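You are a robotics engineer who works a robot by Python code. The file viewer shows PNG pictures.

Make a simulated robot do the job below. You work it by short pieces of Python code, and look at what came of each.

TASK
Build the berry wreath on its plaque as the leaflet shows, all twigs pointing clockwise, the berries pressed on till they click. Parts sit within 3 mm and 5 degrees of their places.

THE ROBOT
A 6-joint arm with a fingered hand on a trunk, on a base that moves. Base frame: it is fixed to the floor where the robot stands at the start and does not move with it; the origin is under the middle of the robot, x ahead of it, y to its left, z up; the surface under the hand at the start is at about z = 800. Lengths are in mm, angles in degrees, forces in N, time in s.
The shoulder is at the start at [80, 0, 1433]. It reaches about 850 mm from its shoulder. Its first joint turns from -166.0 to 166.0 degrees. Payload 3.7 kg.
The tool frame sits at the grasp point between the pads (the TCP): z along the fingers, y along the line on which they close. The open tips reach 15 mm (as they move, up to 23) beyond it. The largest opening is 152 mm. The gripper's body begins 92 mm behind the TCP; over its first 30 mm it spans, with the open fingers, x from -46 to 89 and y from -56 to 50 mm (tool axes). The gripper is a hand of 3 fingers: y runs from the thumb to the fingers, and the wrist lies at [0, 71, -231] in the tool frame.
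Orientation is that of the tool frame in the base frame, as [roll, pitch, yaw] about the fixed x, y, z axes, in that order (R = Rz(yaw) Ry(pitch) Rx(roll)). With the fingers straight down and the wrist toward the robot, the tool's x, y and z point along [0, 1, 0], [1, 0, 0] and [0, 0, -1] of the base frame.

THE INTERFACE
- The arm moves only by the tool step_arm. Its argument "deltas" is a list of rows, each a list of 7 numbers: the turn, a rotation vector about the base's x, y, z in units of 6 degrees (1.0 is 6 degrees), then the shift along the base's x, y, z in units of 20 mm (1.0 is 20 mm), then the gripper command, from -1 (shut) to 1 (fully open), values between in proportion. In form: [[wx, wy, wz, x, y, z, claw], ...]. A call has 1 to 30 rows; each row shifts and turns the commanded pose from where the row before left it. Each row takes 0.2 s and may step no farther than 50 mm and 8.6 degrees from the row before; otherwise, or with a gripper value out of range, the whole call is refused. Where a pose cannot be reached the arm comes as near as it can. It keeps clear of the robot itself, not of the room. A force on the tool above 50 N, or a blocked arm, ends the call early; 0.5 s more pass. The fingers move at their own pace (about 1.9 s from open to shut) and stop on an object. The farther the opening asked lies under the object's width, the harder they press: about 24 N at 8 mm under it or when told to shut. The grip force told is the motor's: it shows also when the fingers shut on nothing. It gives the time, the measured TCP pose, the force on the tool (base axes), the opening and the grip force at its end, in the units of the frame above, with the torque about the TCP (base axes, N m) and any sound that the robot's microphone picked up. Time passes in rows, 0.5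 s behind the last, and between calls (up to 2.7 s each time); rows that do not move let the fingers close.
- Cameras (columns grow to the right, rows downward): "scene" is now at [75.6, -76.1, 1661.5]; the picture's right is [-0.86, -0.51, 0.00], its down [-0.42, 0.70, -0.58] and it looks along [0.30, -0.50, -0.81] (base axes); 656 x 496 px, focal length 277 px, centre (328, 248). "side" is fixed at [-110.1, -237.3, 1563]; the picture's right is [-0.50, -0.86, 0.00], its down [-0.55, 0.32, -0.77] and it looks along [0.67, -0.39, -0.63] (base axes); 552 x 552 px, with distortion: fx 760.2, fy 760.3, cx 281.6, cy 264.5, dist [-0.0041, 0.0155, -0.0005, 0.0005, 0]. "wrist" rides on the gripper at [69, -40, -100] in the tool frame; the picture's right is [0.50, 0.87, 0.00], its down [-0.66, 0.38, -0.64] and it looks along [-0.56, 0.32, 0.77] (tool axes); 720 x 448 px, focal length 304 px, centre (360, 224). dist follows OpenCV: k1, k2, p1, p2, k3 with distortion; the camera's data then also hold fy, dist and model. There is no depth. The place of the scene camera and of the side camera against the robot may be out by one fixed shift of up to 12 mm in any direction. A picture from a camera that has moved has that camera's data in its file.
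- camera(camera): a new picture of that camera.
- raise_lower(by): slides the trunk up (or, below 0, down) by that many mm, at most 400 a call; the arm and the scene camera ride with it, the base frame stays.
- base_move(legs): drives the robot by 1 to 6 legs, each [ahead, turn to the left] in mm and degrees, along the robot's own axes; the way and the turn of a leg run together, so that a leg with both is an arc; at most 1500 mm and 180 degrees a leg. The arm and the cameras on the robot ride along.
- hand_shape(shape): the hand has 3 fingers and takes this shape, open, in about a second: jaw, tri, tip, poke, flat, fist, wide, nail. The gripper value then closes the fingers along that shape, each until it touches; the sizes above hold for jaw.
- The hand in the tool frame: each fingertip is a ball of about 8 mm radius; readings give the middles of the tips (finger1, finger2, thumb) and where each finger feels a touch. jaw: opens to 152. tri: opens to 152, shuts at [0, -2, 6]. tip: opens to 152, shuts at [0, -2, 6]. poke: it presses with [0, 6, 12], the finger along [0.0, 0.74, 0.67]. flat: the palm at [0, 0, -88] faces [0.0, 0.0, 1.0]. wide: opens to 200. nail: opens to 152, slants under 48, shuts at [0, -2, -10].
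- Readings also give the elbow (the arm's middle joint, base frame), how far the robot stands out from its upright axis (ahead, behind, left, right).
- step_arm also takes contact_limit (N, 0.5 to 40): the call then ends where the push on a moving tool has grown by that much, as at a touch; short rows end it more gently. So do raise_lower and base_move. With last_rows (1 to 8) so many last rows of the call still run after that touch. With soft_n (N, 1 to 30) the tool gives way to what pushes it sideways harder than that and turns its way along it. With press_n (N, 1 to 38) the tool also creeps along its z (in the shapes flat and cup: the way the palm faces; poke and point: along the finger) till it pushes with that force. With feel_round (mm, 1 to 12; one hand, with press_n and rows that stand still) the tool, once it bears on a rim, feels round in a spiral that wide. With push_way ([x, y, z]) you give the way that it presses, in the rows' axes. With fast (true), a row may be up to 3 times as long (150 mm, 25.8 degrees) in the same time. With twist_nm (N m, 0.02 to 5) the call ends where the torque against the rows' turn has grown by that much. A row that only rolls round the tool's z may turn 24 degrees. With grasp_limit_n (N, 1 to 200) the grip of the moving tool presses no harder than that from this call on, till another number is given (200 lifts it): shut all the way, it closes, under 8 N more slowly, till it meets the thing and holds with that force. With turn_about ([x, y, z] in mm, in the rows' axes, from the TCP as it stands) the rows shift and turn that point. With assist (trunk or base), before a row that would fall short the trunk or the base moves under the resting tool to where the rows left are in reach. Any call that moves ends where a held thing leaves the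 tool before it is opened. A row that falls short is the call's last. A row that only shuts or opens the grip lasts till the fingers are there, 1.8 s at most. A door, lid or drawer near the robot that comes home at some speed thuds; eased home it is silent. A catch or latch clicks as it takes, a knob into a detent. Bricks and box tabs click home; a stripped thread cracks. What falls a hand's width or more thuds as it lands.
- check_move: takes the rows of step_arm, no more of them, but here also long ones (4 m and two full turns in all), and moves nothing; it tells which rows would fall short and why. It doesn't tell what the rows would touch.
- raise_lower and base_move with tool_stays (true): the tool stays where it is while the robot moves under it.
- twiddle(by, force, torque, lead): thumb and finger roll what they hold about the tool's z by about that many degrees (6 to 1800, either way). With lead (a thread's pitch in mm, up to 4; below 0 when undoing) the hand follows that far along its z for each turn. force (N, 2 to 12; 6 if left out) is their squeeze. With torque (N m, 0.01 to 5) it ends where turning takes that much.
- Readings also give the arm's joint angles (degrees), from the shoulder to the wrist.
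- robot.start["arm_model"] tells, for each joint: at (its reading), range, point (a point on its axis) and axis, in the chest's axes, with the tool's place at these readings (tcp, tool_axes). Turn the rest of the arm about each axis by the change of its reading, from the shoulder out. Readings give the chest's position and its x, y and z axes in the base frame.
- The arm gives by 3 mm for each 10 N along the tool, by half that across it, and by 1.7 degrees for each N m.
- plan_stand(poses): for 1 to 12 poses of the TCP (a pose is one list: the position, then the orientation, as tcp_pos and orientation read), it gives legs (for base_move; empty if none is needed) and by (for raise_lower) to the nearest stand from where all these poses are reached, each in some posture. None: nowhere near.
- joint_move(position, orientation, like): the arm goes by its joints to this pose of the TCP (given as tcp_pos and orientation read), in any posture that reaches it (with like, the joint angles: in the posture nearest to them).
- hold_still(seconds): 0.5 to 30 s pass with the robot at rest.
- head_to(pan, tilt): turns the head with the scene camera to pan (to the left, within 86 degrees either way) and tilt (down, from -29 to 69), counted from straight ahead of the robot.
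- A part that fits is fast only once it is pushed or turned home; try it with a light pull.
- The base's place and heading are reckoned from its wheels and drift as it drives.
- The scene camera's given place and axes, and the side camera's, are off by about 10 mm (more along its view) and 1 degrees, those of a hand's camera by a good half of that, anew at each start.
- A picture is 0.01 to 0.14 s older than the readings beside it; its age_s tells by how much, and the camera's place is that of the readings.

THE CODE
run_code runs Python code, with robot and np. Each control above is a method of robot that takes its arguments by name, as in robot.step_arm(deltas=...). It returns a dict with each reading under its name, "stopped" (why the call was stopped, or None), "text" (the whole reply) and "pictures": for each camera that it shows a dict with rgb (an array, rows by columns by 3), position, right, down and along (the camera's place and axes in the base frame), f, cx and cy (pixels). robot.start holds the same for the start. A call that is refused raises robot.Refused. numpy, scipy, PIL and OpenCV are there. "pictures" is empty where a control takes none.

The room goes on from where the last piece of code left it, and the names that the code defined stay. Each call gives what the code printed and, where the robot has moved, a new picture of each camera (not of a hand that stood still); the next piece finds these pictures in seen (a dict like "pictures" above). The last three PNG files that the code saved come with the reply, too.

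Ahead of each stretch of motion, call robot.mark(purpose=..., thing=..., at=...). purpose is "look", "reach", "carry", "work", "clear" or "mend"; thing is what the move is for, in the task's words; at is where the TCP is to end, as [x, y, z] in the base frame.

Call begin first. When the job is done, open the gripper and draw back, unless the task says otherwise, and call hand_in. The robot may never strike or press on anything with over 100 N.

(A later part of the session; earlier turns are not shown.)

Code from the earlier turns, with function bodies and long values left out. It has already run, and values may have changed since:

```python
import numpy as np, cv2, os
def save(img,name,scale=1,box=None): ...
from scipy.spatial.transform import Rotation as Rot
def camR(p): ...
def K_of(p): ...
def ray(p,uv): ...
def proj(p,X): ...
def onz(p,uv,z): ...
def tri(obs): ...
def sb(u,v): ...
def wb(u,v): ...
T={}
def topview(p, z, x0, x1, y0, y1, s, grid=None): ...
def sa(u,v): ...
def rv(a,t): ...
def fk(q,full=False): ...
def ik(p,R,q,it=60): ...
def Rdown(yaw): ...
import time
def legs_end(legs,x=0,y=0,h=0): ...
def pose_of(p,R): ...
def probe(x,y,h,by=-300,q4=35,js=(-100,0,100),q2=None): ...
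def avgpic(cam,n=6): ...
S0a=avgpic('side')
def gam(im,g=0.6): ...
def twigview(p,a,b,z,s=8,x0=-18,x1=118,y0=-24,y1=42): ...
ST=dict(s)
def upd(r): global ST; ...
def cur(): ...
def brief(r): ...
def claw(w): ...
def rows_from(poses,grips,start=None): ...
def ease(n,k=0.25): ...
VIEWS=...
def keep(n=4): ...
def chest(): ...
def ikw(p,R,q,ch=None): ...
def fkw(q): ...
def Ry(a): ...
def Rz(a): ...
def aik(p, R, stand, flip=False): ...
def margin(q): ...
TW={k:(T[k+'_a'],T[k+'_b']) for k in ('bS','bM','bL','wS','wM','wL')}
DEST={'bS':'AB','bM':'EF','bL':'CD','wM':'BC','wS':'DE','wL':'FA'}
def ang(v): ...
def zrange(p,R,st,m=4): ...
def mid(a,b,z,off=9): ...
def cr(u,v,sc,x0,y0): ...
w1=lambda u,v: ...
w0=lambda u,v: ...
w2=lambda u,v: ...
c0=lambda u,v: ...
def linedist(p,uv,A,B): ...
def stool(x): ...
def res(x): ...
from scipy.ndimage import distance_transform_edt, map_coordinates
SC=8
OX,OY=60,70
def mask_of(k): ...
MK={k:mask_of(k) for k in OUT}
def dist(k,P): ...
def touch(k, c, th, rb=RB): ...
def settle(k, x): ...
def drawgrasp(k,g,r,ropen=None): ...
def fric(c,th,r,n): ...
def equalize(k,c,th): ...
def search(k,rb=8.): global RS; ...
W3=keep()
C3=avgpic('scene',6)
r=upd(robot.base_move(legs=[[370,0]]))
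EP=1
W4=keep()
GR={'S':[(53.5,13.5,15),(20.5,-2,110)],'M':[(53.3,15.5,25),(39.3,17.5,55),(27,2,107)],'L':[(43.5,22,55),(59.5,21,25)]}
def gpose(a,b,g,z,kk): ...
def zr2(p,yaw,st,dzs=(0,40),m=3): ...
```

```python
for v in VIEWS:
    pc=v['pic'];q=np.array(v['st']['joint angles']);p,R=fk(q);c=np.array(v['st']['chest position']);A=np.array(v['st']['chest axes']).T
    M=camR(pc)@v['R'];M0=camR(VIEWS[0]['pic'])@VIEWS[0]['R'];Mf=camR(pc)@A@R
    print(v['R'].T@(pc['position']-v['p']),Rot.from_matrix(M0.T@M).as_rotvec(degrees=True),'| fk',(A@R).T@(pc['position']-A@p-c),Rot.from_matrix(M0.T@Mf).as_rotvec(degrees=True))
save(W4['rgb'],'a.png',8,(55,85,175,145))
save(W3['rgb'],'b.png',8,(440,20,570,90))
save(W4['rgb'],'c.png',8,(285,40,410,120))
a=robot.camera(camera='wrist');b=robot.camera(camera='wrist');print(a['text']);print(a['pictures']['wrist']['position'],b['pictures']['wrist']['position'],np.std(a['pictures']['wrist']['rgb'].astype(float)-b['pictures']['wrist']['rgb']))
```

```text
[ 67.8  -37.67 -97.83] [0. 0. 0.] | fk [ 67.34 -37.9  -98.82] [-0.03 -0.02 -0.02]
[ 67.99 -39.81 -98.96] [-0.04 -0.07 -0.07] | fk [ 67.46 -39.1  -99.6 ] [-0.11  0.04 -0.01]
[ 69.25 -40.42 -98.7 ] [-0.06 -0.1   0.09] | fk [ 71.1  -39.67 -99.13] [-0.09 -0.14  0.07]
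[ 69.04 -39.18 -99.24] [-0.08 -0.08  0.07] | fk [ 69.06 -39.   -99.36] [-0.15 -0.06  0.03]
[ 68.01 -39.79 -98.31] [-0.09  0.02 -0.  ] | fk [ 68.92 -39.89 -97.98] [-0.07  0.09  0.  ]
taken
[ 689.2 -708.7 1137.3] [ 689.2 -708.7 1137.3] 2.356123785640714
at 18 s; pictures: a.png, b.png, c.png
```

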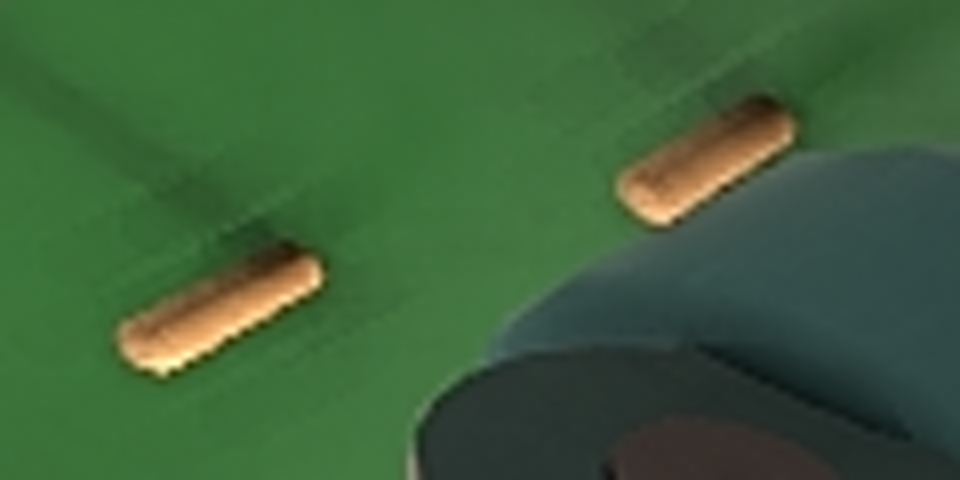

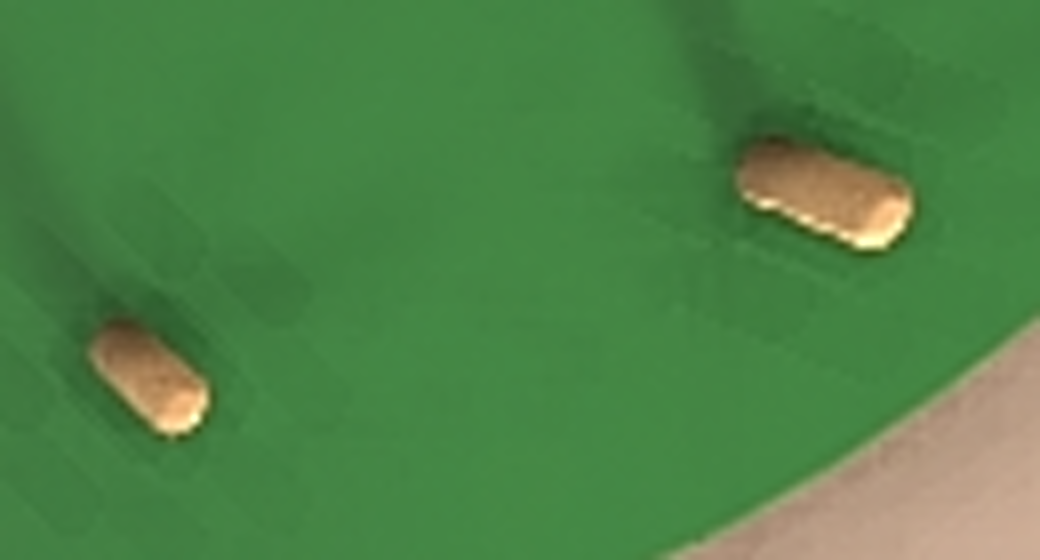

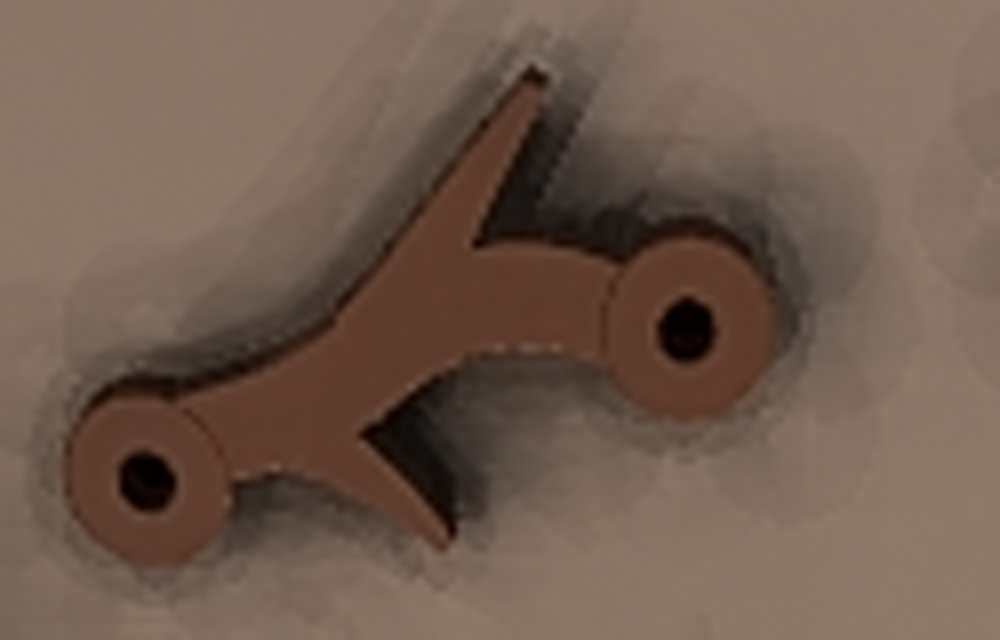

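```python
from scipy.spatial import ConvexHull
PAR={}
for k in 'ABCDEF': PAR['p'+k]=T['p'+k][:2].copy()
for k in TW: PAR[k+'_a']=T[k+'_a'][:2].copy();PAR[k+'_b']=T[k+'_b'][:2].copy()
for i in range(1,7): PAR['b%d'%i]=T['b%d'%i][:2].copy()
PAR.update(z0=np.array([835.]),z1=np.array([864.]),rp=np.array([3.]),zt=np.array([827.5]),rh=np.array([3.5]),zb=np.array([826.]),rb=np.array([10.]),mount=np.zeros(6),side=np.zeros(6),e0=np.zeros(3))
for v in VIEWS: v['kind']='wrist'
VIEWS.append(dict(pic=S0a,kind='side',ep=0))
for i,v in enumerate(VIEWS): v['id']=i;PAR['v%d'%i]=np.zeros(6)
def rotv(w): 
    t=np.linalg.norm(w);return rv(w/t,t) if t>1e-12 else np.eye(3)
def camof(v,par=None):
    par=PAR if par is None else par
    p=v['pic'];Rc=v.setdefault('Rc',camR(p)).T;o=np.array(p['position'],float)
    m=par['mount' if v['kind']=='wrist' else v['kind']];d=par.get('v%d'%v['id'],np.zeros(6))
    o=o+Rc@m[:3]+d[:3];Rc=rotv(np.radians(d[3:]))@Rc@rotv(np.radians(m[3:]))
    e=par.get('e%d'%v['ep'])
    if e is not None:
        c=np.array([560,-560,0.]);A=Rz(e[2]);o=A@(o-c)+c+[e[0],e[1],0];Rc=A@Rc
    q=dict(p);q.update(position=o,right=Rc[:,0],down=Rc[:,1],along=Rc[:,2]);return q
def camR(p):
    R=np.array([p['right'],p['down'],p['along']],float)
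    if abs(R[0]@R[1])+abs(R[0]@R[0]-1)+abs(R[2]@R[1])<1e-10: return R
    U,_,Vt=np.linalg.svd(R); return U@Vt
def pts3(name,code,par):
    c=par[name]
    if name[0]=='p':
        r=par['rp'][0]-code[:,3];z=par['z0'][0]+code[:,2]*(par['z1'][0]-par['z0'][0])
        return np.c_[c[0]+r*code[:,0],c[1]+r*code[:,1],z]
    if '_' in name: return np.c_[c+par['rh'][0]*code[:,:2],np.full(len(code),par['zt'][0])]
    return np.r_[c,par['zb']]+par['rb'][0]*code[:,:3]
def hullcodes(cam,codes,P3,step=1.0):
    uv=proj(cam,P3);h=ConvexHull(uv).vertices;a=uv[h];b=np.roll(a,-1,0);ca=codes[h];cb=np.roll(ca,-1,0)
    Ls=np.linalg.norm(b-a,axis=1);cum=np.r_[0,np.cumsum(Ls)];t=np.linspace(0,cum[-1],max(14,min(70,int(cum[-1]/step))),endpoint=False)
    i=np.searchsorted(cum,t,side='right')-1;f=((t-cum[i])/Ls[i])[:,None];d=(b-a)[i]/Ls[i][:,None]
    return ca[i]+(cb-ca)[i]*f,a[i]+(b-a)[i]*f,np.c_[d[:,1],-d[:,0]]
AN=np.linspace(0,2*np.pi,48,endpoint=False);CIR=np.c_[np.cos(AN),np.sin(AN)]
def contour(name,cam,par,tmin=0.):
    if name[0]=='p': codes=np.vstack([np.c_[CIR,np.full(48,t),np.full(48,c)] for t,c in ((tmin,0),(0.955,0),(1,1.2))])
    elif '_' in name: codes=CIR.copy()
    else:
        w=np.r_[par[name],par['zb']]-cam['position'];D=np.linalg.norm(w);w/=D;a=np.cross(w,[0,0,1.]);a/=np.linalg.norm(a);b=np.cross(w,a);s_=par['rb'][0]/D
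        codes=np.sqrt(1-s_*s_)*(CIR[:,:1]*a+CIR[:,1:]*b)-s_*w
    P3=pts3(name,codes,par)
    if ((P3-cam['position'])@cam['along']).min()<20: return None
    return hullcodes(cam,codes,P3)
def sample(im,uv): return np.stack([map_coordinates(im[...,c],[uv[...,1],uv[...,0]],order=1,mode='nearest') for c in range(3)],-1)
def okcol(kind,ci,co):
    R,G,B=ci.T;Ro,Go,Bo=co.T;teal=(Go>Ro*1.15)&(Bo>Go*0.78)
    if kind=='peg': return (R>G*1.05)&(R>B*1.25)&(R>70)&(Go>Ro*1.2)&(Go>Bo*1.25)
    if kind=='hole': return (ci.sum(1)<0.62*co.sum(1))&(Ro>=Go*.98)
    return (R>G*2)&(R>B*1.8)&(R>50)&(Ro<Go*1.7)&~teal
def edges(im,uv,n,kind,sr=2.,w=1.6):
    H,W_=im.shape[:2];ts=np.arange(-sr-w,sr+w+.01,.2);prof=sample(im,uv[:,None]+ts[None,:,None]*n[:,None]);k=int(round(w/.2))
    ci=prof[:,:-2*k];co=prof[:,2*k:];N,M=ci.shape[:2]
    ok=okcol(kind,ci.reshape(-1,3),co.reshape(-1,3)).reshape(N,M)
    if kind=='hole': f=prof.sum(2)/3
    elif kind=='peg': f=prof[...,1]-prof[...,0]
    else: f=prof[...,1]*1.3-prof[...,0]
    g=(f[:,k+3:M+k+3]-f[:,k-3:M+k-3])*ok;j=g.argmax(1);good=g.max(1)>6;off=np.zeros(N)
    for i in np.nonzero(good)[0]:
        seg=f[i,j[i]+k-6:j[i]+k+7];gr=np.clip(np.diff(seg),0,None)**2;tt=ts[j[i]+k-6:j[i]+k+6]+.1;off[i]=(gr*tt).sum()/gr.sum()
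    x=uv+off[:,None]*n;good&=(x[:,0]>2)&(x[:,0]<W_-3)&(x[:,1]>2)&(x[:,1]<H-3)
    return x,good
def kind_of(n): return 'peg' if n[0]=='p' else 'hole' if '_' in n else 'berry'
ALL=['p'+k for k in 'ABCDEF']+[k+e for k in TW for e in('_a','_b')]+['b%d'%i for i in range(1,7)]
PRESENT=list(ALL);TMIN={}
def assoc(v,big=0,sr=1.6):
    cam=camof(v);im=v.setdefault('imf',v['pic']['rgb'].astype(np.float32));obs={};H,W_=im.shape[:2]
    for name in v.setdefault('names',list(PRESENT)):
        c=contour(name,cam,PAR,v.setdefault('tmin',dict(TMIN)).get(name,0.))
        if c is None: continue
        code,uv,n=c;m=uv.mean(0)
        if not(-10<m[0]<W_+10 and -10<m[1]<H+10): continue
        kind=kind_of(name)
        if big:
            sh=np.array([(i,j) for i in np.arange(-big,big+.1,1) for j in np.arange(-big,big+.1,1)])
            ci=sample(im,uv[None]+sh[:,None]-1.3*n[None]);co=sample(im,uv[None]+sh[:,None]+1.3*n[None])
            sc=(okcol(kind,ci.reshape(-1,3),co.reshape(-1,3)).reshape(len(sh),-1)*np.abs(ci-co).sum(2)).sum(1);uv=uv+sh[sc.argmax()]
        x,good=edges(im,uv,n,kind,sr)
        if name[0]=='p' and v['tmin'].get(name,0)>0: good&=code[:,2]>v['tmin'][name]+.02
        if good.mean()>(0.4 if kind=='peg' else 0.7): obs[name]=(code[good],x[good],n[good])
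    v['obs']=obs
PRI={'mount':np.array([4,4,4,.4,.4,.4]),'side':np.array([12,12,12,.7,.7,.7])}
def ba(views,free,verbose=True,sv=(0.7,0.07)):
    keys=[k for k in free];sz=[len(PAR[k]) for k in keys];x0=np.concatenate([PAR[k] for k in keys]);ix=np.r_[0,np.cumsum(sz)]
    def un(x):
        par=dict(PAR)
        for i,k in enumerate(keys): par[k]=x[ix[i]:ix[i+1]]
        return par
    def rview(v,par):
        cam=camof(v,par);out=[]
        for name,(code,xo,n) in v['obs'].items():
            out.append(((proj(cam,pts3(name,code,par))-xo)*n).sum(1)/0.3*np.sqrt(min(1,12/len(code))))
        return np.concatenate(out) if out else np.zeros(0)
    def prior(par):
        out=[]
        for k,a in zip(keys,np.split(x0,ix[1:-1])):
            if k in PRI: out.append(par[k]/PRI[k])
            elif k[0]=='v': out.append(par[k]/np.r_[[sv[0]]*3,[sv[1]]*3])
            elif k[0]=='e': out.append(par[k]/[15,15,1.5])
            else: out.append((par[k]-a)/30)
        return np.concatenate(out)
    x=x0.copy()
    for it in range(5):
        par=un(x);Hs=np.zeros((len(x),)*2);g=np.zeros(len(x))
        for v in views:
            r0=rview(v,par)
            if not len(r0): continue
            w=1/(1+(r0/1.2)**2);cols=[];J=[]
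            for i,k in enumerate(keys):
                if (k[0]=='v' and k!='v%d'%v['id']) or (k in ALL and k not in v['obs']) or (k[0]=='e' and k!='e%d'%v['ep']): continue
                for j in range(ix[i],ix[i+1]):
                    xx=x.copy();xx[j]+=1e-3;J.append((rview(v,un(xx))-r0)/1e-3);cols.append(j)
            J=np.array(J).T;Hs[np.ix_(cols,cols)]+=J.T@(J*w[:,None]);g[cols]+=J.T@(r0*w)
        p0=prior(par);Jp=np.diag(prior(un(x+1e-3))-p0)/1e-3;Hs+=Jp@Jp;g+=Jp@p0
        dx=-np.linalg.solve(Hs,g);x+=dx
        if np.abs(dx).max()<.01: break
    PAR.update(un(x));sd=np.sqrt(np.diag(np.linalg.inv(Hs)));SD={k:sd[ix[i]:ix[i+1]] for i,k in enumerate(keys)}
    if verbose:
        for v in views:
            r0=rview(v,PAR);print(v['id'],v['kind'],len(v['obs']),'rms %.2f'%(np.sqrt(np.mean(r0**2)) if len(r0) else 0),PAR.get('v%d'%v['id']))
    return SD
def overlay(v,sc=2,box=None,extra=None):
    cam=camof(v);im=cv2.resize(v['pic']['rgb'],None,fx=sc,fy=sc,interpolation=cv2.INTER_CUBIC);f=lambda p:tuple(int(a) for a in np.round(((p+.5)*sc-.5)*16))
    for name in v['names']:
        c=contour(name,cam,PAR,v['tmin'].get(name,0.))
        if c is not None and np.abs(c[1]).max()<3000:
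            for p in c[1]: cv2.circle(im,f(p),8,(0,255,255),-1,cv2.LINE_AA,4)
    for name,(code,xo,n) in v['obs'].items():
        for p in xo: cv2.circle(im,f(p),8,(255,0,255),-1,cv2.LINE_AA,4)
    if extra is not None:
        for p in proj(cam,extra):
            if np.abs(p).max()<3000: cv2.circle(im,f(p),10,(255,255,0),-1,cv2.LINE_AA,4)
    if box: im=im[box[1]*sc:box[3]*sc,box[0]*sc:box[2]*sc]
    return im
VIEWS[3]['ep']=2;PAR['e2']=np.zeros(3)
for v in VIEWS: assoc(v,big=9);print(v['id'],list(v['obs']))
GLOB=['z0','z1','rp','zt','rh','zb','rb','mount','side','e0','e2']
t=time.time()
for it in range(3):
    SD=ba(VIEWS,ALL+GLOB+['v%d'%v['id'] for v in VIEWS if v['kind']=='wrist'],it==2)
    if it<2:
        for v in VIEWS: assoc(v,big=2 if it==0 else 0)
print(time.time()-t)
for k in GLOB+ALL: print(k,PAR[k],SD[k])
save(overlay(VIEWS[4],3,(40,0,580,260)),'a.png');save(overlay(VIEWS[5],3,(80,200,480,440)),'b.png')
```

```text
0 ['pA', 'pB', 'pC', 'pD', 'pE', 'pF', 'bS_a', 'bS_b', 'bM_a', 'bM_b', 'bL_a', 'bL_b', 'wS_a', 'wS_b', 'wM_b', 'wL_a', 'wL_b', 'b1', 'b2', 'b3', 'b4', 'b5', 'b6']
1 ['pA', 'pB', 'pC', 'pD', 'pE', 'pF', 'bS_a', 'bS_b', 'bM_a', 'bM_b', 'wS_a', 'wS_b', 'wM_b', 'b1', 'b2', 'b3', 'b4', 'b5', 'b6']
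2 ['pD', 'pE', 'b1']
3 ['pD', 'pE', 'b1']
4 ['pA', 'pB', 'pC', 'pD', 'pE', 'bS_a', 'bS_b', 'bL_a', 'wS_a', 'wS_b', 'wL_a', 'wL_b', 'b1', 'b2', 'b3', 'b4', 'b5']
5 ['pA', 'pB', 'pC', 'pD', 'pE', 'pF', 'bS_a', 'bS_b', 'bM_a', 'bM_b', 'bL_a', 'bL_b', 'wS_a', 'wS_b', 'wM_a', 'wM_b', 'wL_a', 'wL_b', 'b1', 'b2', 'b3', 'b4', 'b5', 'b6']
0 wrist 22 rms 0.60 [-0.67 -0.19  0.59 -0.02  0.02  0.01]
1 wrist 21 rms 0.72 [ 0.73  0.12 -0.21 -0.   -0.03  0.04]
2 wrist 3 rms 0.50 [-0.08  0.05 -0.01 -0.01  0.   -0.05]
3 wrist 3 rms 0.37 [-0.    0.   -0.3   0.01 -0.   -0.  ]
4 wrist 17 rms 0.47 [ 0.01 -0.   -0.05 -0.01 -0.03  0.  ]
5 side 24 rms 0.36 [0. 0. 0. 0. 0. 0.]
10.55779242515564
z0 [836.7] [5.06]
z1 [862.71] [4.88]
rp [3.15] [0.04]
zt [827.] [5.13]
rh [3.35] [0.04]
zb [825.49] [5.13]
rb [9.81] [0.1]
mount [0.43 0.73 0.12 0.35 0.15 0.11] [0.68 2.51 2.85 0.05 0.21 0.25]
side [-4.22  4.16  3.54  0.29  0.18 -0.29] [3.81 3.14 7.37 0.06 0.25 0.21]
e0 [-5.19 -1.08 -0.38] [2.62 3.7  0.09]
e2 [-0.25  1.17 -0.08] [2.61 3.72 0.12]
pA [ 624.11 -425.54] [1.76 2.82]
pB [ 629.49 -494.35] [1.45 2.17]
pC [ 565.03 -549.41] [1.32 1.71]
pD [ 474.97 -506.35] [1.98 2.21]
pE [ 469.67 -437.56] [2.25 2.84]
pF [ 534.24 -382.48] [2.14 3.27]
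bS_a [ 600.68 -636.3 ] [0.98 1.05]
bS_b [ 606.08 -705.03] [0.93 0.94]
bM_a [ 684.75 -621.62] [1.24 1.2 ]
bM_b [ 691.2  -706.41] [1.23 1.04]
bL_a [ 525.77 -766.8 ] [1.36 1.35]
bL_b [ 533.98 -866.6 ] [1.6  2.15]
wS_a [ 516.13 -642.87] [1.39 1.18]
wS_b [ 521.52 -711.65] [1.33 1.11]
wM_a [ 691.89 -759.75] [1.32 1.3 ]
wM_b [ 698.4  -844.32] [1.57 1.94]
wL_a [ 610.27 -760.35] [1.   1.19]
wL_b [ 617.98 -859.71] [1.33 2.02]
b1 [ 455.73 -637.09] [1.88 1.4 ]
b2 [ 459.31 -683.96] [1.83 1.3 ]
b3 [ 446.14 -746.91] [1.97 1.49]
b4 [ 466.77 -777.47] [1.83 1.58]
b5 [ 470.37 -824.23] [1.9  1.89]
b6 [ 478.53 -876.07] [1.98 2.32]
at 18 s; pictures: a.png, b.png
```

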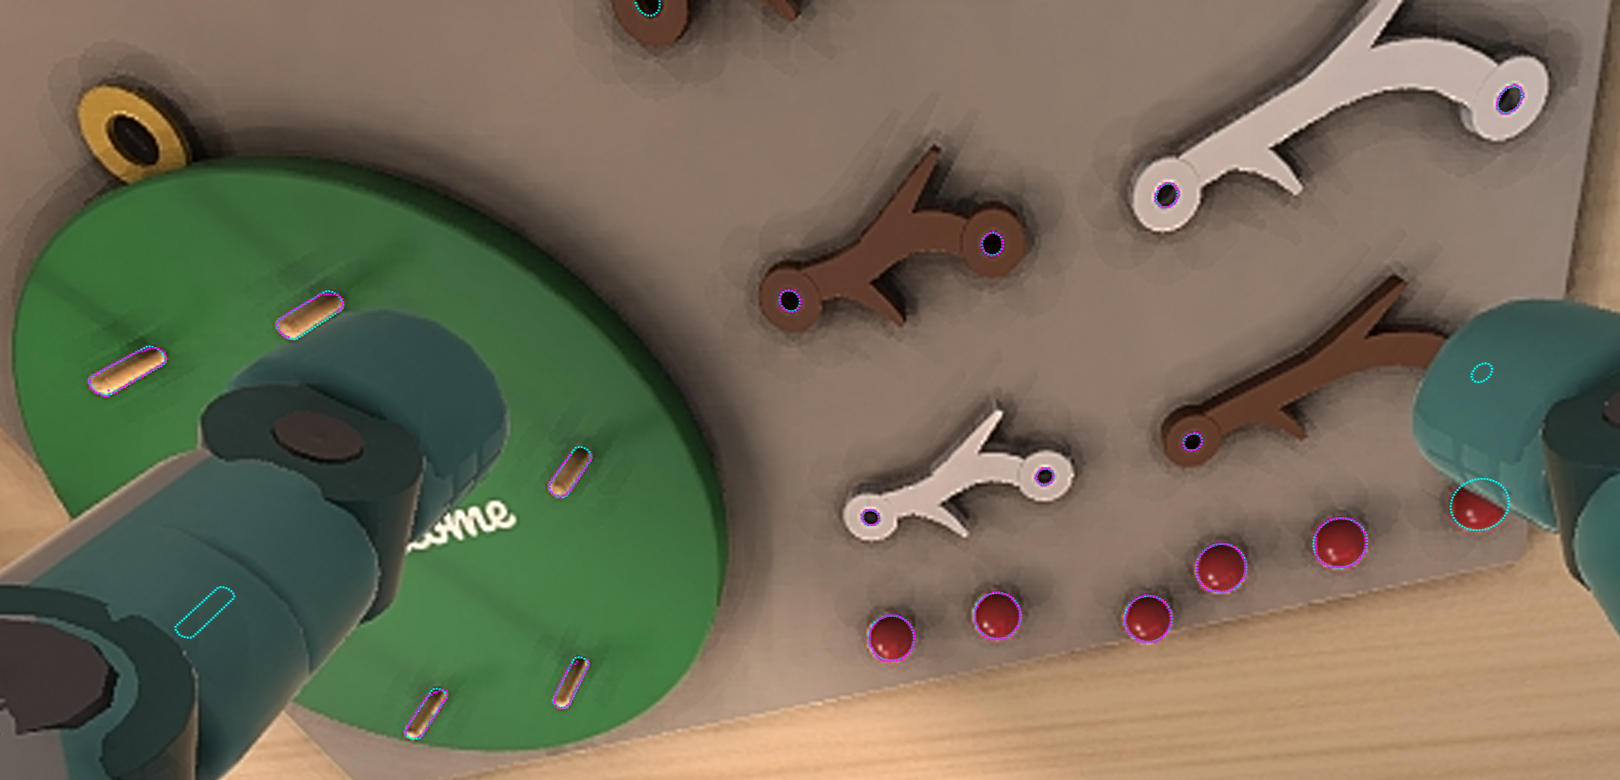

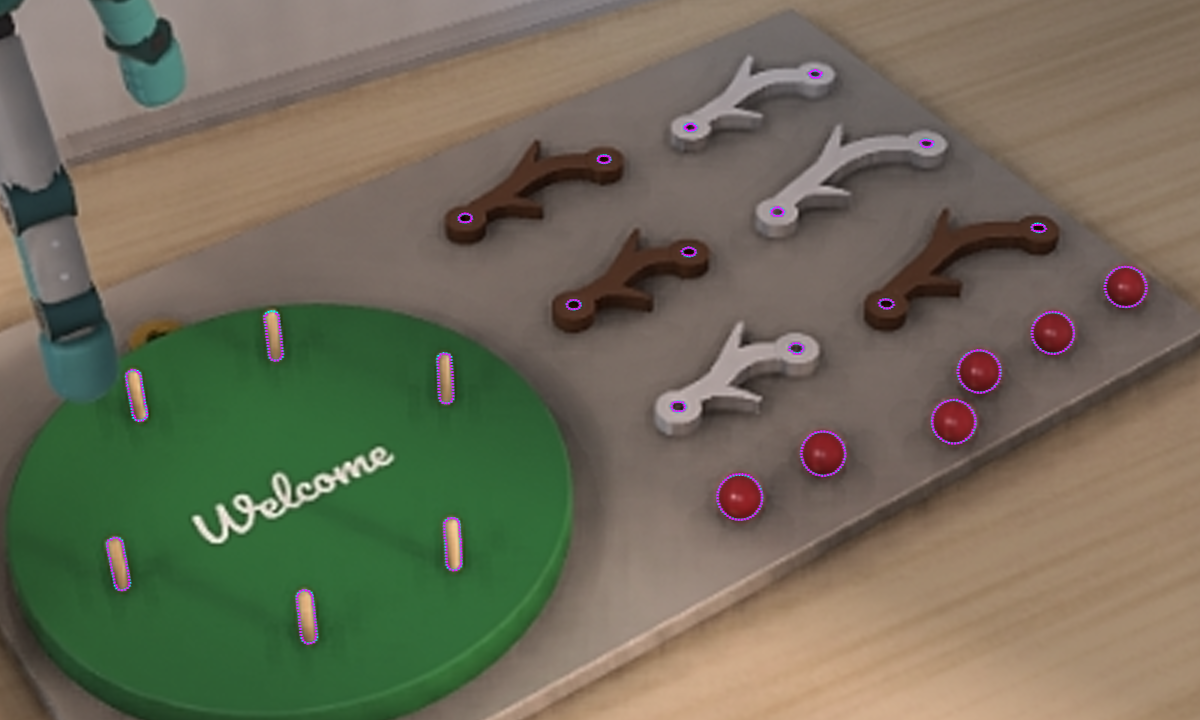

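```python
def keep(n=4,big=5):
    w=avgpic('wrist',n);p,R=cur();v=dict(pic=w,p=p,R=R,st={k:v for k,v in ST.items() if k!='pictures'},ep=EP,kind='wrist',id=len(VIEWS));VIEWS.append(v);PAR['v%d'%v['id']]=np.zeros(6)
    assoc(v,big=big);return v
def go(poses,grips,check=True,**kw):
    if np.isscalar(grips): grips=[grips]*len(poses)
    rows=rows_from(poses,grips)
    A=np.array(rows);assert len(rows)<=30 and np.linalg.norm(A[:,3:6],axis=1).max()<=2.5,'too long'
    if check:
        t=robot.check_move(deltas=rows)['text']
        if 'fall short' in t.split('\n')[0] and not t.startswith('no'):
            print('CHECK:',t);raise RuntimeError('not moved')
    r=upd(robot.step_arm(deltas=rows,**kw));brief(r);return r
def line(p1,R1,n,k=.3,start=None):
    p0,R0_=cur() if start is None else start;w=Rot.from_matrix(R1@R0_.T).as_rotvec()
    return [(p0+(np.array(p1)-p0)*u,rotv(w*u)@R0_) for u in ease(n,k)]
robot.mark(purpose='reach',thing='short brown twig',at=[612,-682,875])
r=upd(robot.raise_lower(by=-120));brief(r)
v6=keep()
poses=line([612,-682,875],Rdown(-41),7)
print(robot.check_move(deltas=rows_from(poses,[claw(34)]*7))['text'])
```

```text
{'stopped': None, 'time_s': 19.6, 'tcp_pos': [610.5, -691.4, 920.5], 'orientation': [179.8, 0.0, -40.2], 'wrist_force': [0.6, -0.7, 1.9], 'moment': [0.0, -0.01, -0.01], 'grip_width': 123.0, 'grasp_force': 0.0, 'fingertips': [[61.0, 35.1, 5.5], [-60.8, 35.2, 6.2], [-1.1, -71.2, 5.9]], 'joint angles': [-28.2, 43.1, 0.0, 68.6, 41.8, -106.4, 104.4]}
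   chest position: [140.6, -340.5, 1312.9]
every row is in reach
fingertips at the last pose, as now bent (base frame): [[634.0, -749.0, 869.0], [542.0, -669.0, 869.0], [658.0, -629.0, 869.0]]
at 20 s; pictures: scene, wrist, side
```

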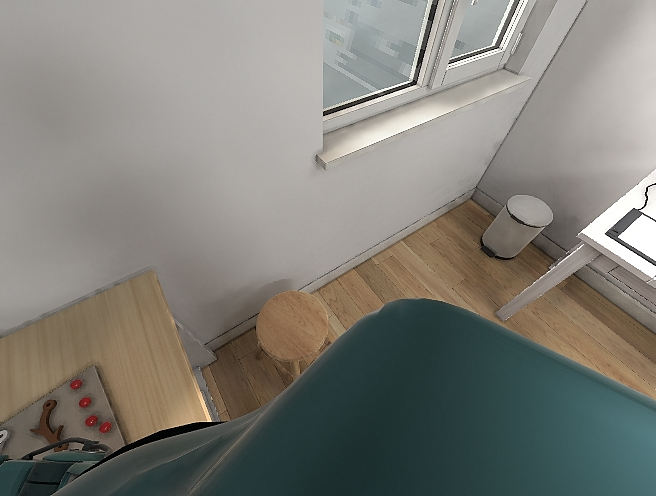

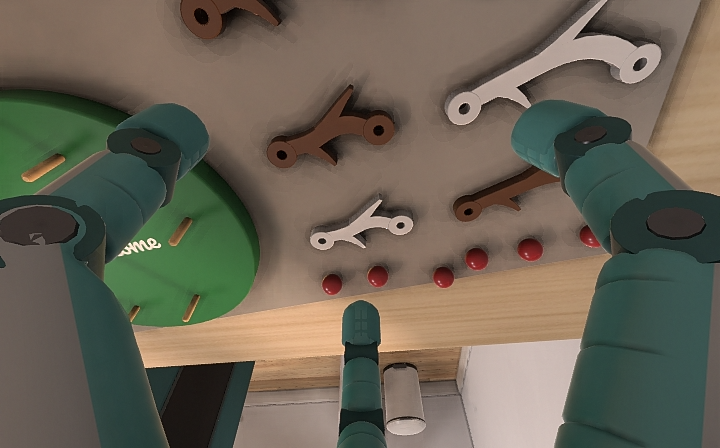

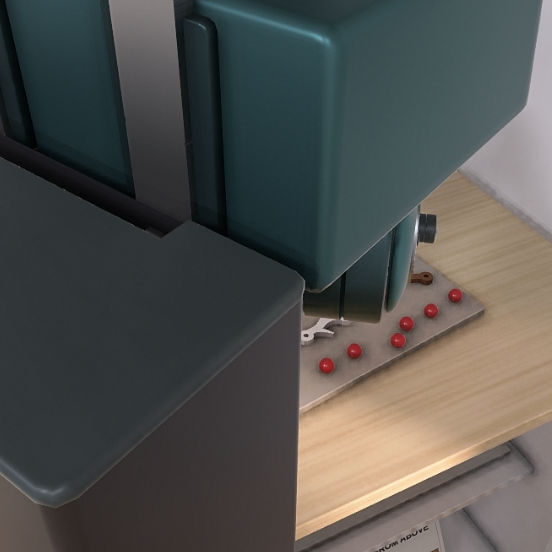

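```python
r=go(poses,claw(34))
v7=keep()
save(v7['pic']['rgb'],'a.png',2)
print(r['text'])
```

```text
{'stopped': None, 'time_s': 21.4, 'tcp_pos': [610.8, -683.2, 874.8], 'orientation': [179.7, 0.0, -40.7], 'wrist_force': [0.0, 0.5, 0.3], 'moment': [0.0, 0.02, 0.0], 'grip_width': 43.4, 'grasp_force': 0.0, 'fingertips': [[22.2, 13.3, -9.6], [-21.4, 13.8, -10.0], [0.3, -27.1, -10.0]], 'joint angles': [-29.1, 40.2, 0.0, 64.2, 40.5, -100.0, 100.5]}
   joints allow a turn about the tool's z of: [70.0, -50.0] | chest position: [140.7, -340.6, 1313.0]
time_s: 21.4
tcp_pos: [610.8, -683.2, 874.8]
orientation: [179.7, 0.0, -40.7]
wrist_force: [0.0, 0.5, 0.3]
moment: [0.0, 0.02, 0.0]
grip_width: 43.4
grasp_force: 0.0
shape: nail
fingertips: [[22.2, 13.3, -9.6], [-21.4, 13.8, -10.0], [0.3, -27.1, -10.0]]
joint angles: [-29.1, 40.2, 0.0, 64.2, 40.5, -100.0, 100.5]
elbow: [364.0, -568.6, 1074.5]
joints allow a turn about the tool's z of: [70.0, -50.0]
trunk travel left (down, up): [-673.0, 167.0]
robot x, y, heading: [144.1, -342.8, -68.1]
stands out: [583.0, 268.0, 405.0, 304.0]
chest position: [140.7, -340.6, 1313.0]
chest axes: [[0.3719, -0.9283, -0.0001], [0.9283, 0.3719, -0.0001], [0.0001, 0.0, 1.0]]
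head pan, tilt: [-59.0, 54.4]
at 21 s; pictures: scene, wrist, side, a.png
```

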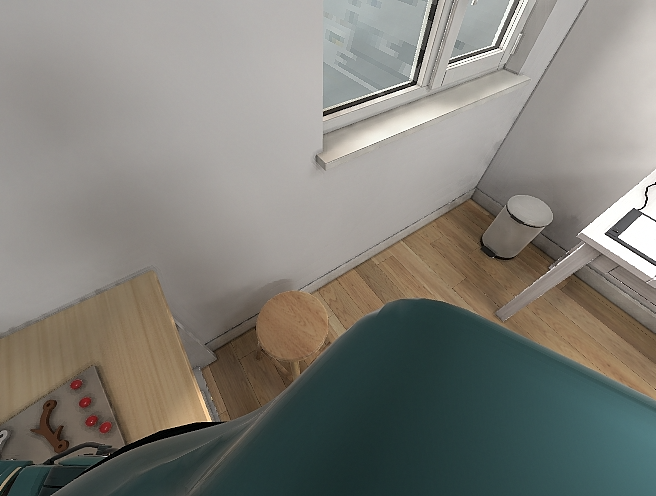

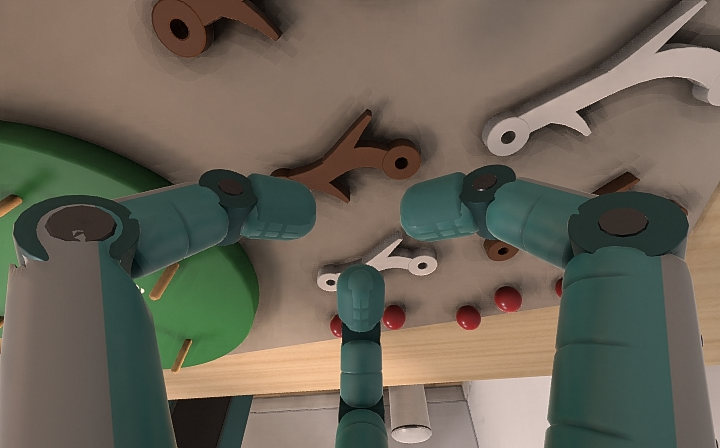

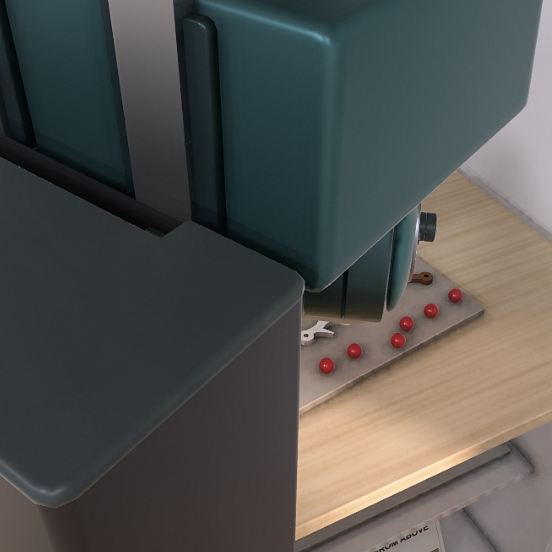

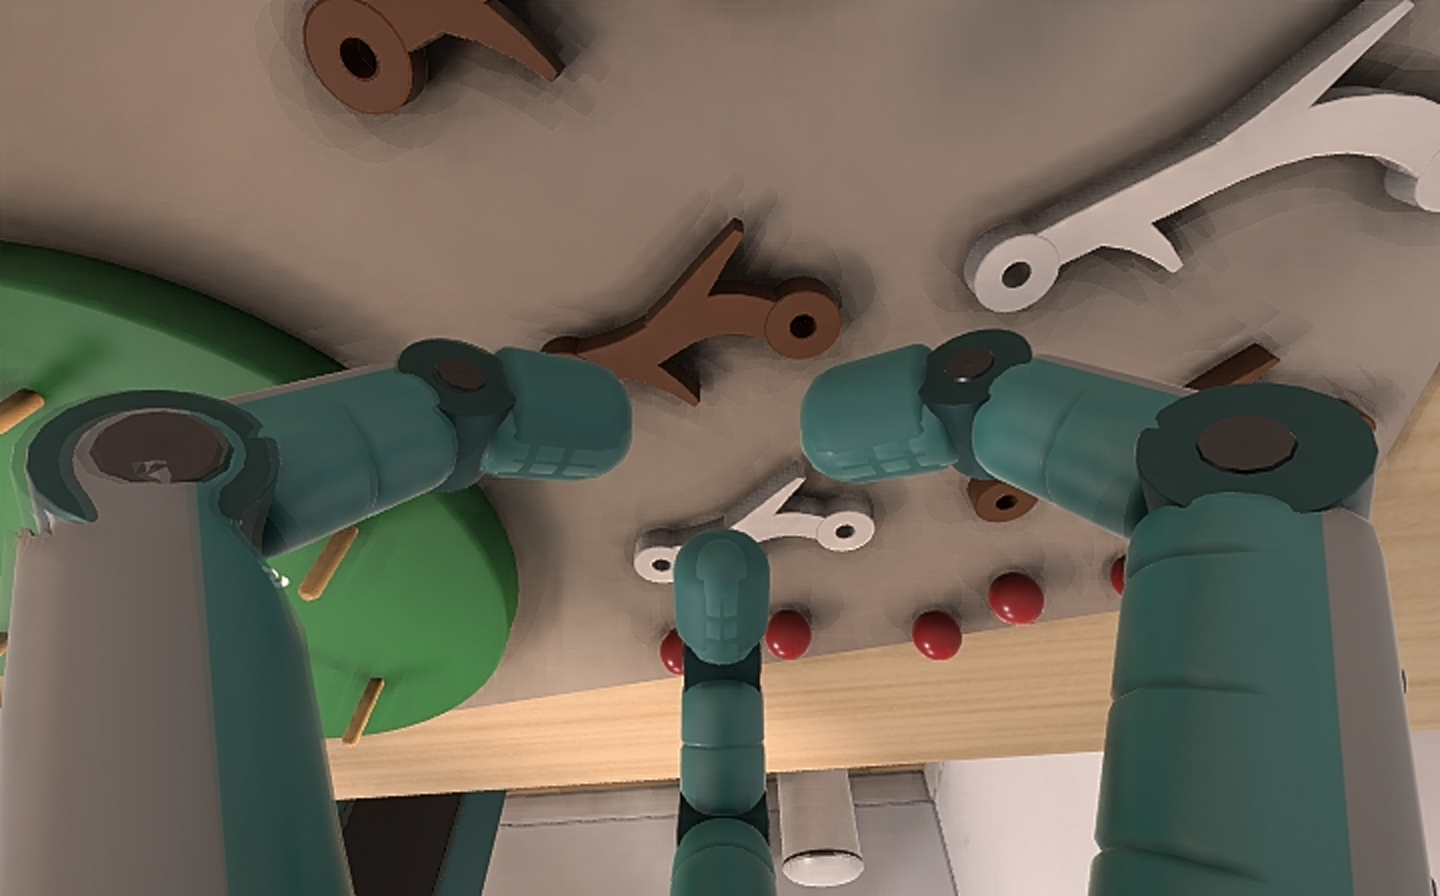

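```python
def refit(vs=None,n=2,extra=(),verbose=False):
    vs=vs or VIEWS
    for it in range(n):
        fr=[k for k in ALL if any(k in v['obs'] for v in vs)]+GLOB+list(extra)+['v%d'%v['id'] for v in vs if v['kind']=='wrist']
        SD=ba(vs,fr,verbose and it==n-1)
        if it<n-1:
            for v in vs[-3:]: assoc(v)
    return SD
SD=refit(verbose=True)
for k in GLOB+['bS_a','bS_b','pA','pB']: print(k,PAR[k],SD[k])
def toolcam(v):
    c=camof(v);q=dict(c);R=v['R'];q['position']=R.T@(c['position']-v['p'])
    for k in ('right','down','along'): q[k]=R.T@c[k]
    return q
tc=toolcam(v7);print(tc['position'])
def onplane(c,uv,n,d):
    r_=ray(c,uv);return c['position']+r_*(d-n@c['position'])/(n@r_)
for nm,uv,off in (('DIP',(461,373),8),('PIP',(160,447),10),('tip',(631,420),0),('tip low',(600,368),0),('back',(500,348),0),('pad',(600,475),0)):
    print('thumb',nm,onplane(tc,(uv[0]/2,uv[1]/2),np.array([1.,0,0]),off))
n1=np.array([.5,-.866,0]);u1=np.array([.866,.5,0])
for nm,uv,off in (('DIP',(970,365),8),('PIP',(1247,443),10),('tip',(801,420),0)):
    X=onplane(tc,(uv[0]/2,uv[1]/2),n1,off);print('f1',nm,X@u1,X[2])
im=cv2.resize(v7['pic']['rgb'],None,fx=5,fy=5,interpolation=cv2.INTER_CUBIC)
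for t_ in ST['fingertips']:
    t_=np.array(t_);w=t_-tc['position'];D=np.linalg.norm(w);w/=D;a=np.cross(w,[0,0,1.]);a/=np.linalg.norm(a);b=np.cross(w,a)
    for p in proj(tc,t_+8*(CIR[:,:1]*a+CIR[:,1:]*b)): cv2.circle(im,(int(p[0]*5+2),int(p[1]*5+2)),2,(255,255,0),-1)
save(gam(im[130*5:360*5,190*5:530*5],.7),'a.png')
```

```text
0 wrist 22 rms 0.63 [-0.66 -0.18  0.49 -0.01  0.03  0.01]
1 wrist 21 rms 0.76 [ 0.72  0.11 -0.29  0.01 -0.03  0.04]
2 wrist 3 rms 0.47 [-0.08  0.05  0.08 -0.01  0.   -0.05]
3 wrist 3 rms 0.32 [-0.    0.   -0.21  0.01 -0.   -0.  ]
4 wrist 17 rms 0.45 [-0.11 -0.22 -0.02 -0.04 -0.04  0.  ]
5 side 24 rms 0.41 [0. 0. 0. 0. 0. 0.]
6 wrist 16 rms 0.33 [0.09 0.31 0.16 0.01 0.06 0.03]
7 wrist 11 rms 0.40 [ 0.03 -0.08 -0.19  0.02 -0.02 -0.03]
z0 [836.31] [3.83]
z1 [862.68] [3.81]
rp [3.12] [0.02]
zt [826.75] [3.84]
rh [3.48] [0.02]
zb [825.31] [3.84]
rb [9.88] [0.04]
mount [0.43 0.65 0.07 0.33 0.14 0.1 ] [0.66 2.43 2.83 0.04 0.21 0.24]
side [-4.46  4.18  3.26  0.29  0.2  -0.31] [3.34 3.05 3.6  0.05 0.25 0.2 ]
e0 [-5.35 -1.26 -0.39] [2.14 1.7  0.06]
e2 [-0.4   0.99 -0.1 ] [2.16 1.7  0.1 ]
bS_a [ 600.48 -636.61] [0.74 0.7 ]
bS_b [ 605.89 -705.42] [0.69 0.68]
pA [ 623.99 -425.74] [1.61 1.15]
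pB [ 629.38 -494.59] [1.27 0.96]
[ 68.4  -39.44 -99.59]
thumb DIP [  8.   -47.94 -24.45]
thumb PIP [ 10.   -67.06 -54.99]
thumb tip [  0.   -19.19  -7.61]
thumb tip low [  0.   -27.41   4.21]
thumb back [  0.   -45.61  -3.49]
thumb pad [  0.   -22.7  -25.03]
f1 DIP 47.769043963036765 -22.29444564110247
f1 PIP 65.46955605138459 -53.64633159919408
f1 tip 18.128115491970263 -6.978578607355459
at 21 s; pictures: a.png
```

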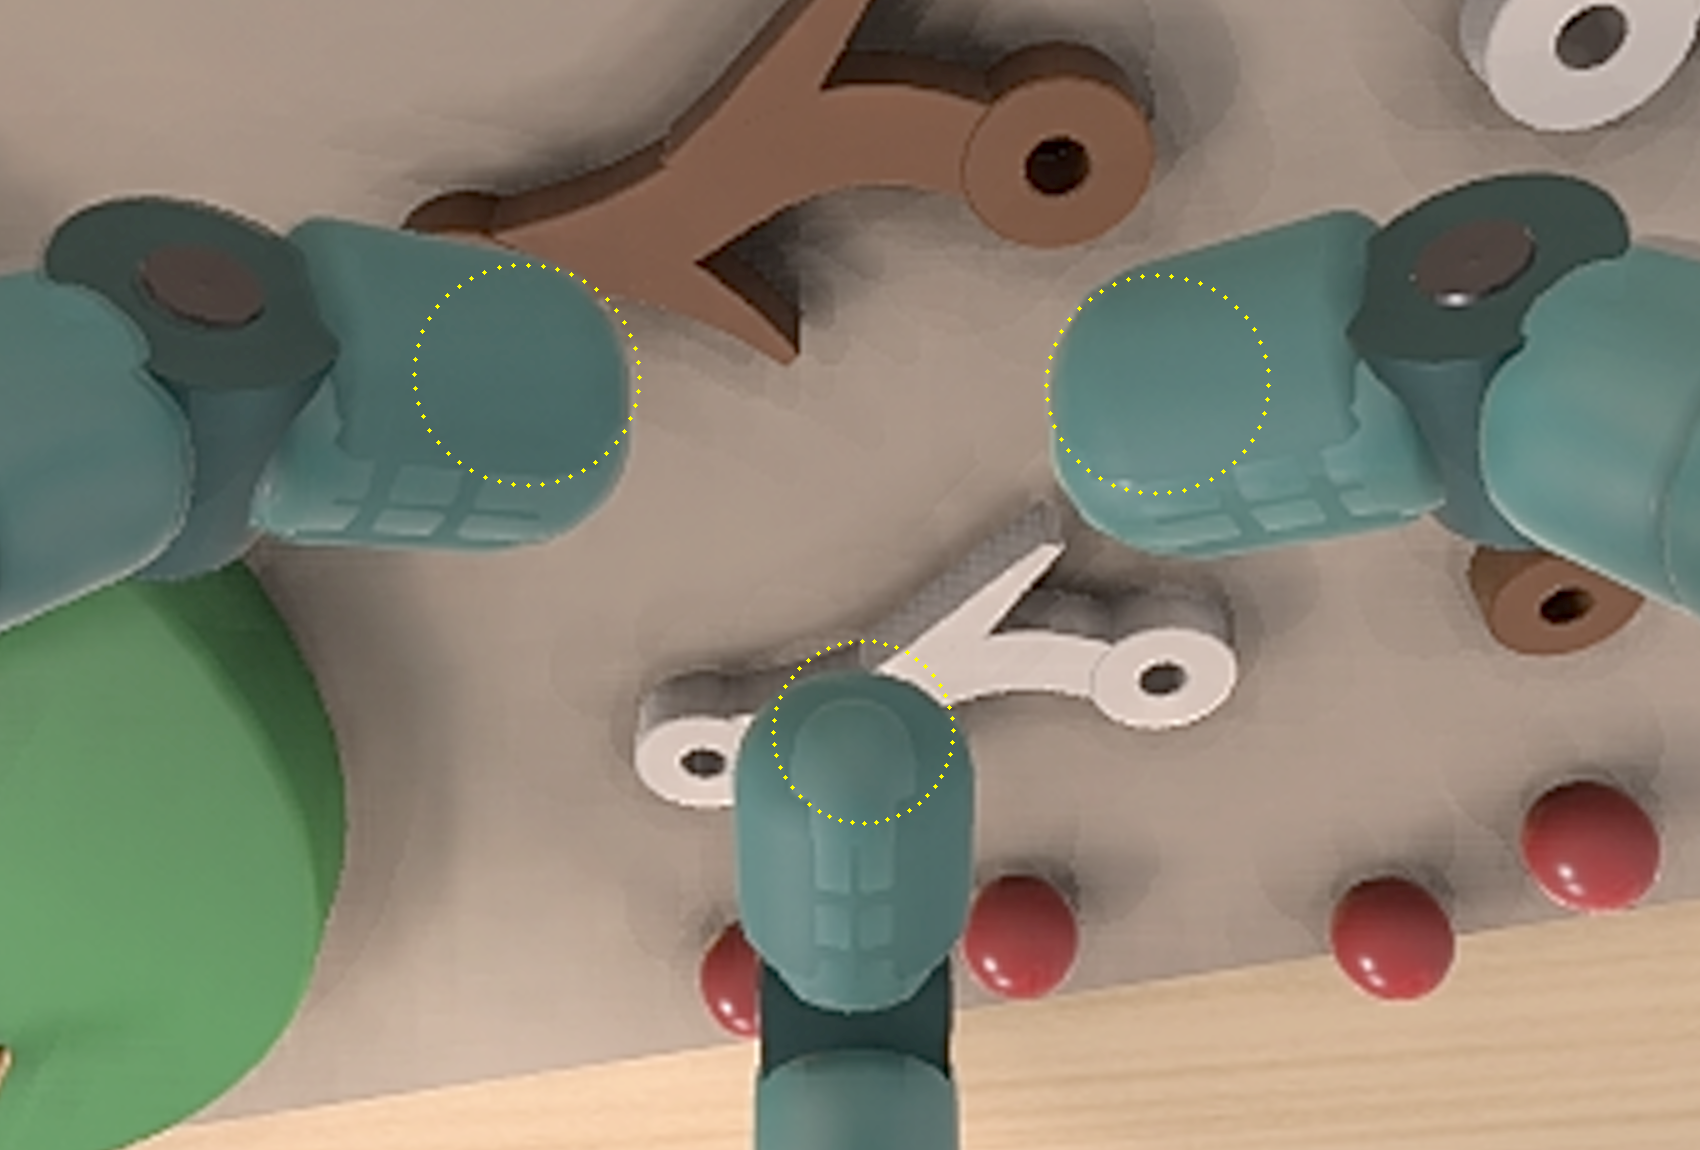

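```python
def tv(v,k,s=9,x1=88):
    return twigview(camof(v),PAR[k+'_a'],PAR[k+'_b'],PAR['zt'][0],s=s,x0=-14,x1=x1,y0=-24,y1=42)
def drawout(im,kk,s=9,x0=-14,y1=42):
    m=cv2.findContours(MK[kk],cv2.RETR_EXTERNAL,cv2.CHAIN_APPROX_NONE)[0][0][::6,0]/SC-[OX,OY]
    for p in m: cv2.circle(im,(int((p[0]-x0)*s),int((y1-p[1])*s)),1,(255,255,0),-1)
    return im
save(np.vstack([drawout(gam(tv(v6,'bS'),.7),'S'),drawout(gam(tv(v7,'bS'),.7),'S')]),'a.png')
save(np.vstack([drawout(gam(tv(VIEWS[4],'wL',x1=114),.9),'L'),drawout(gam(tv(v6,'wL',x1=114),.9),'L')]),'b.png')
```

```text
at 21 s; pictures: a.png, b.png
```

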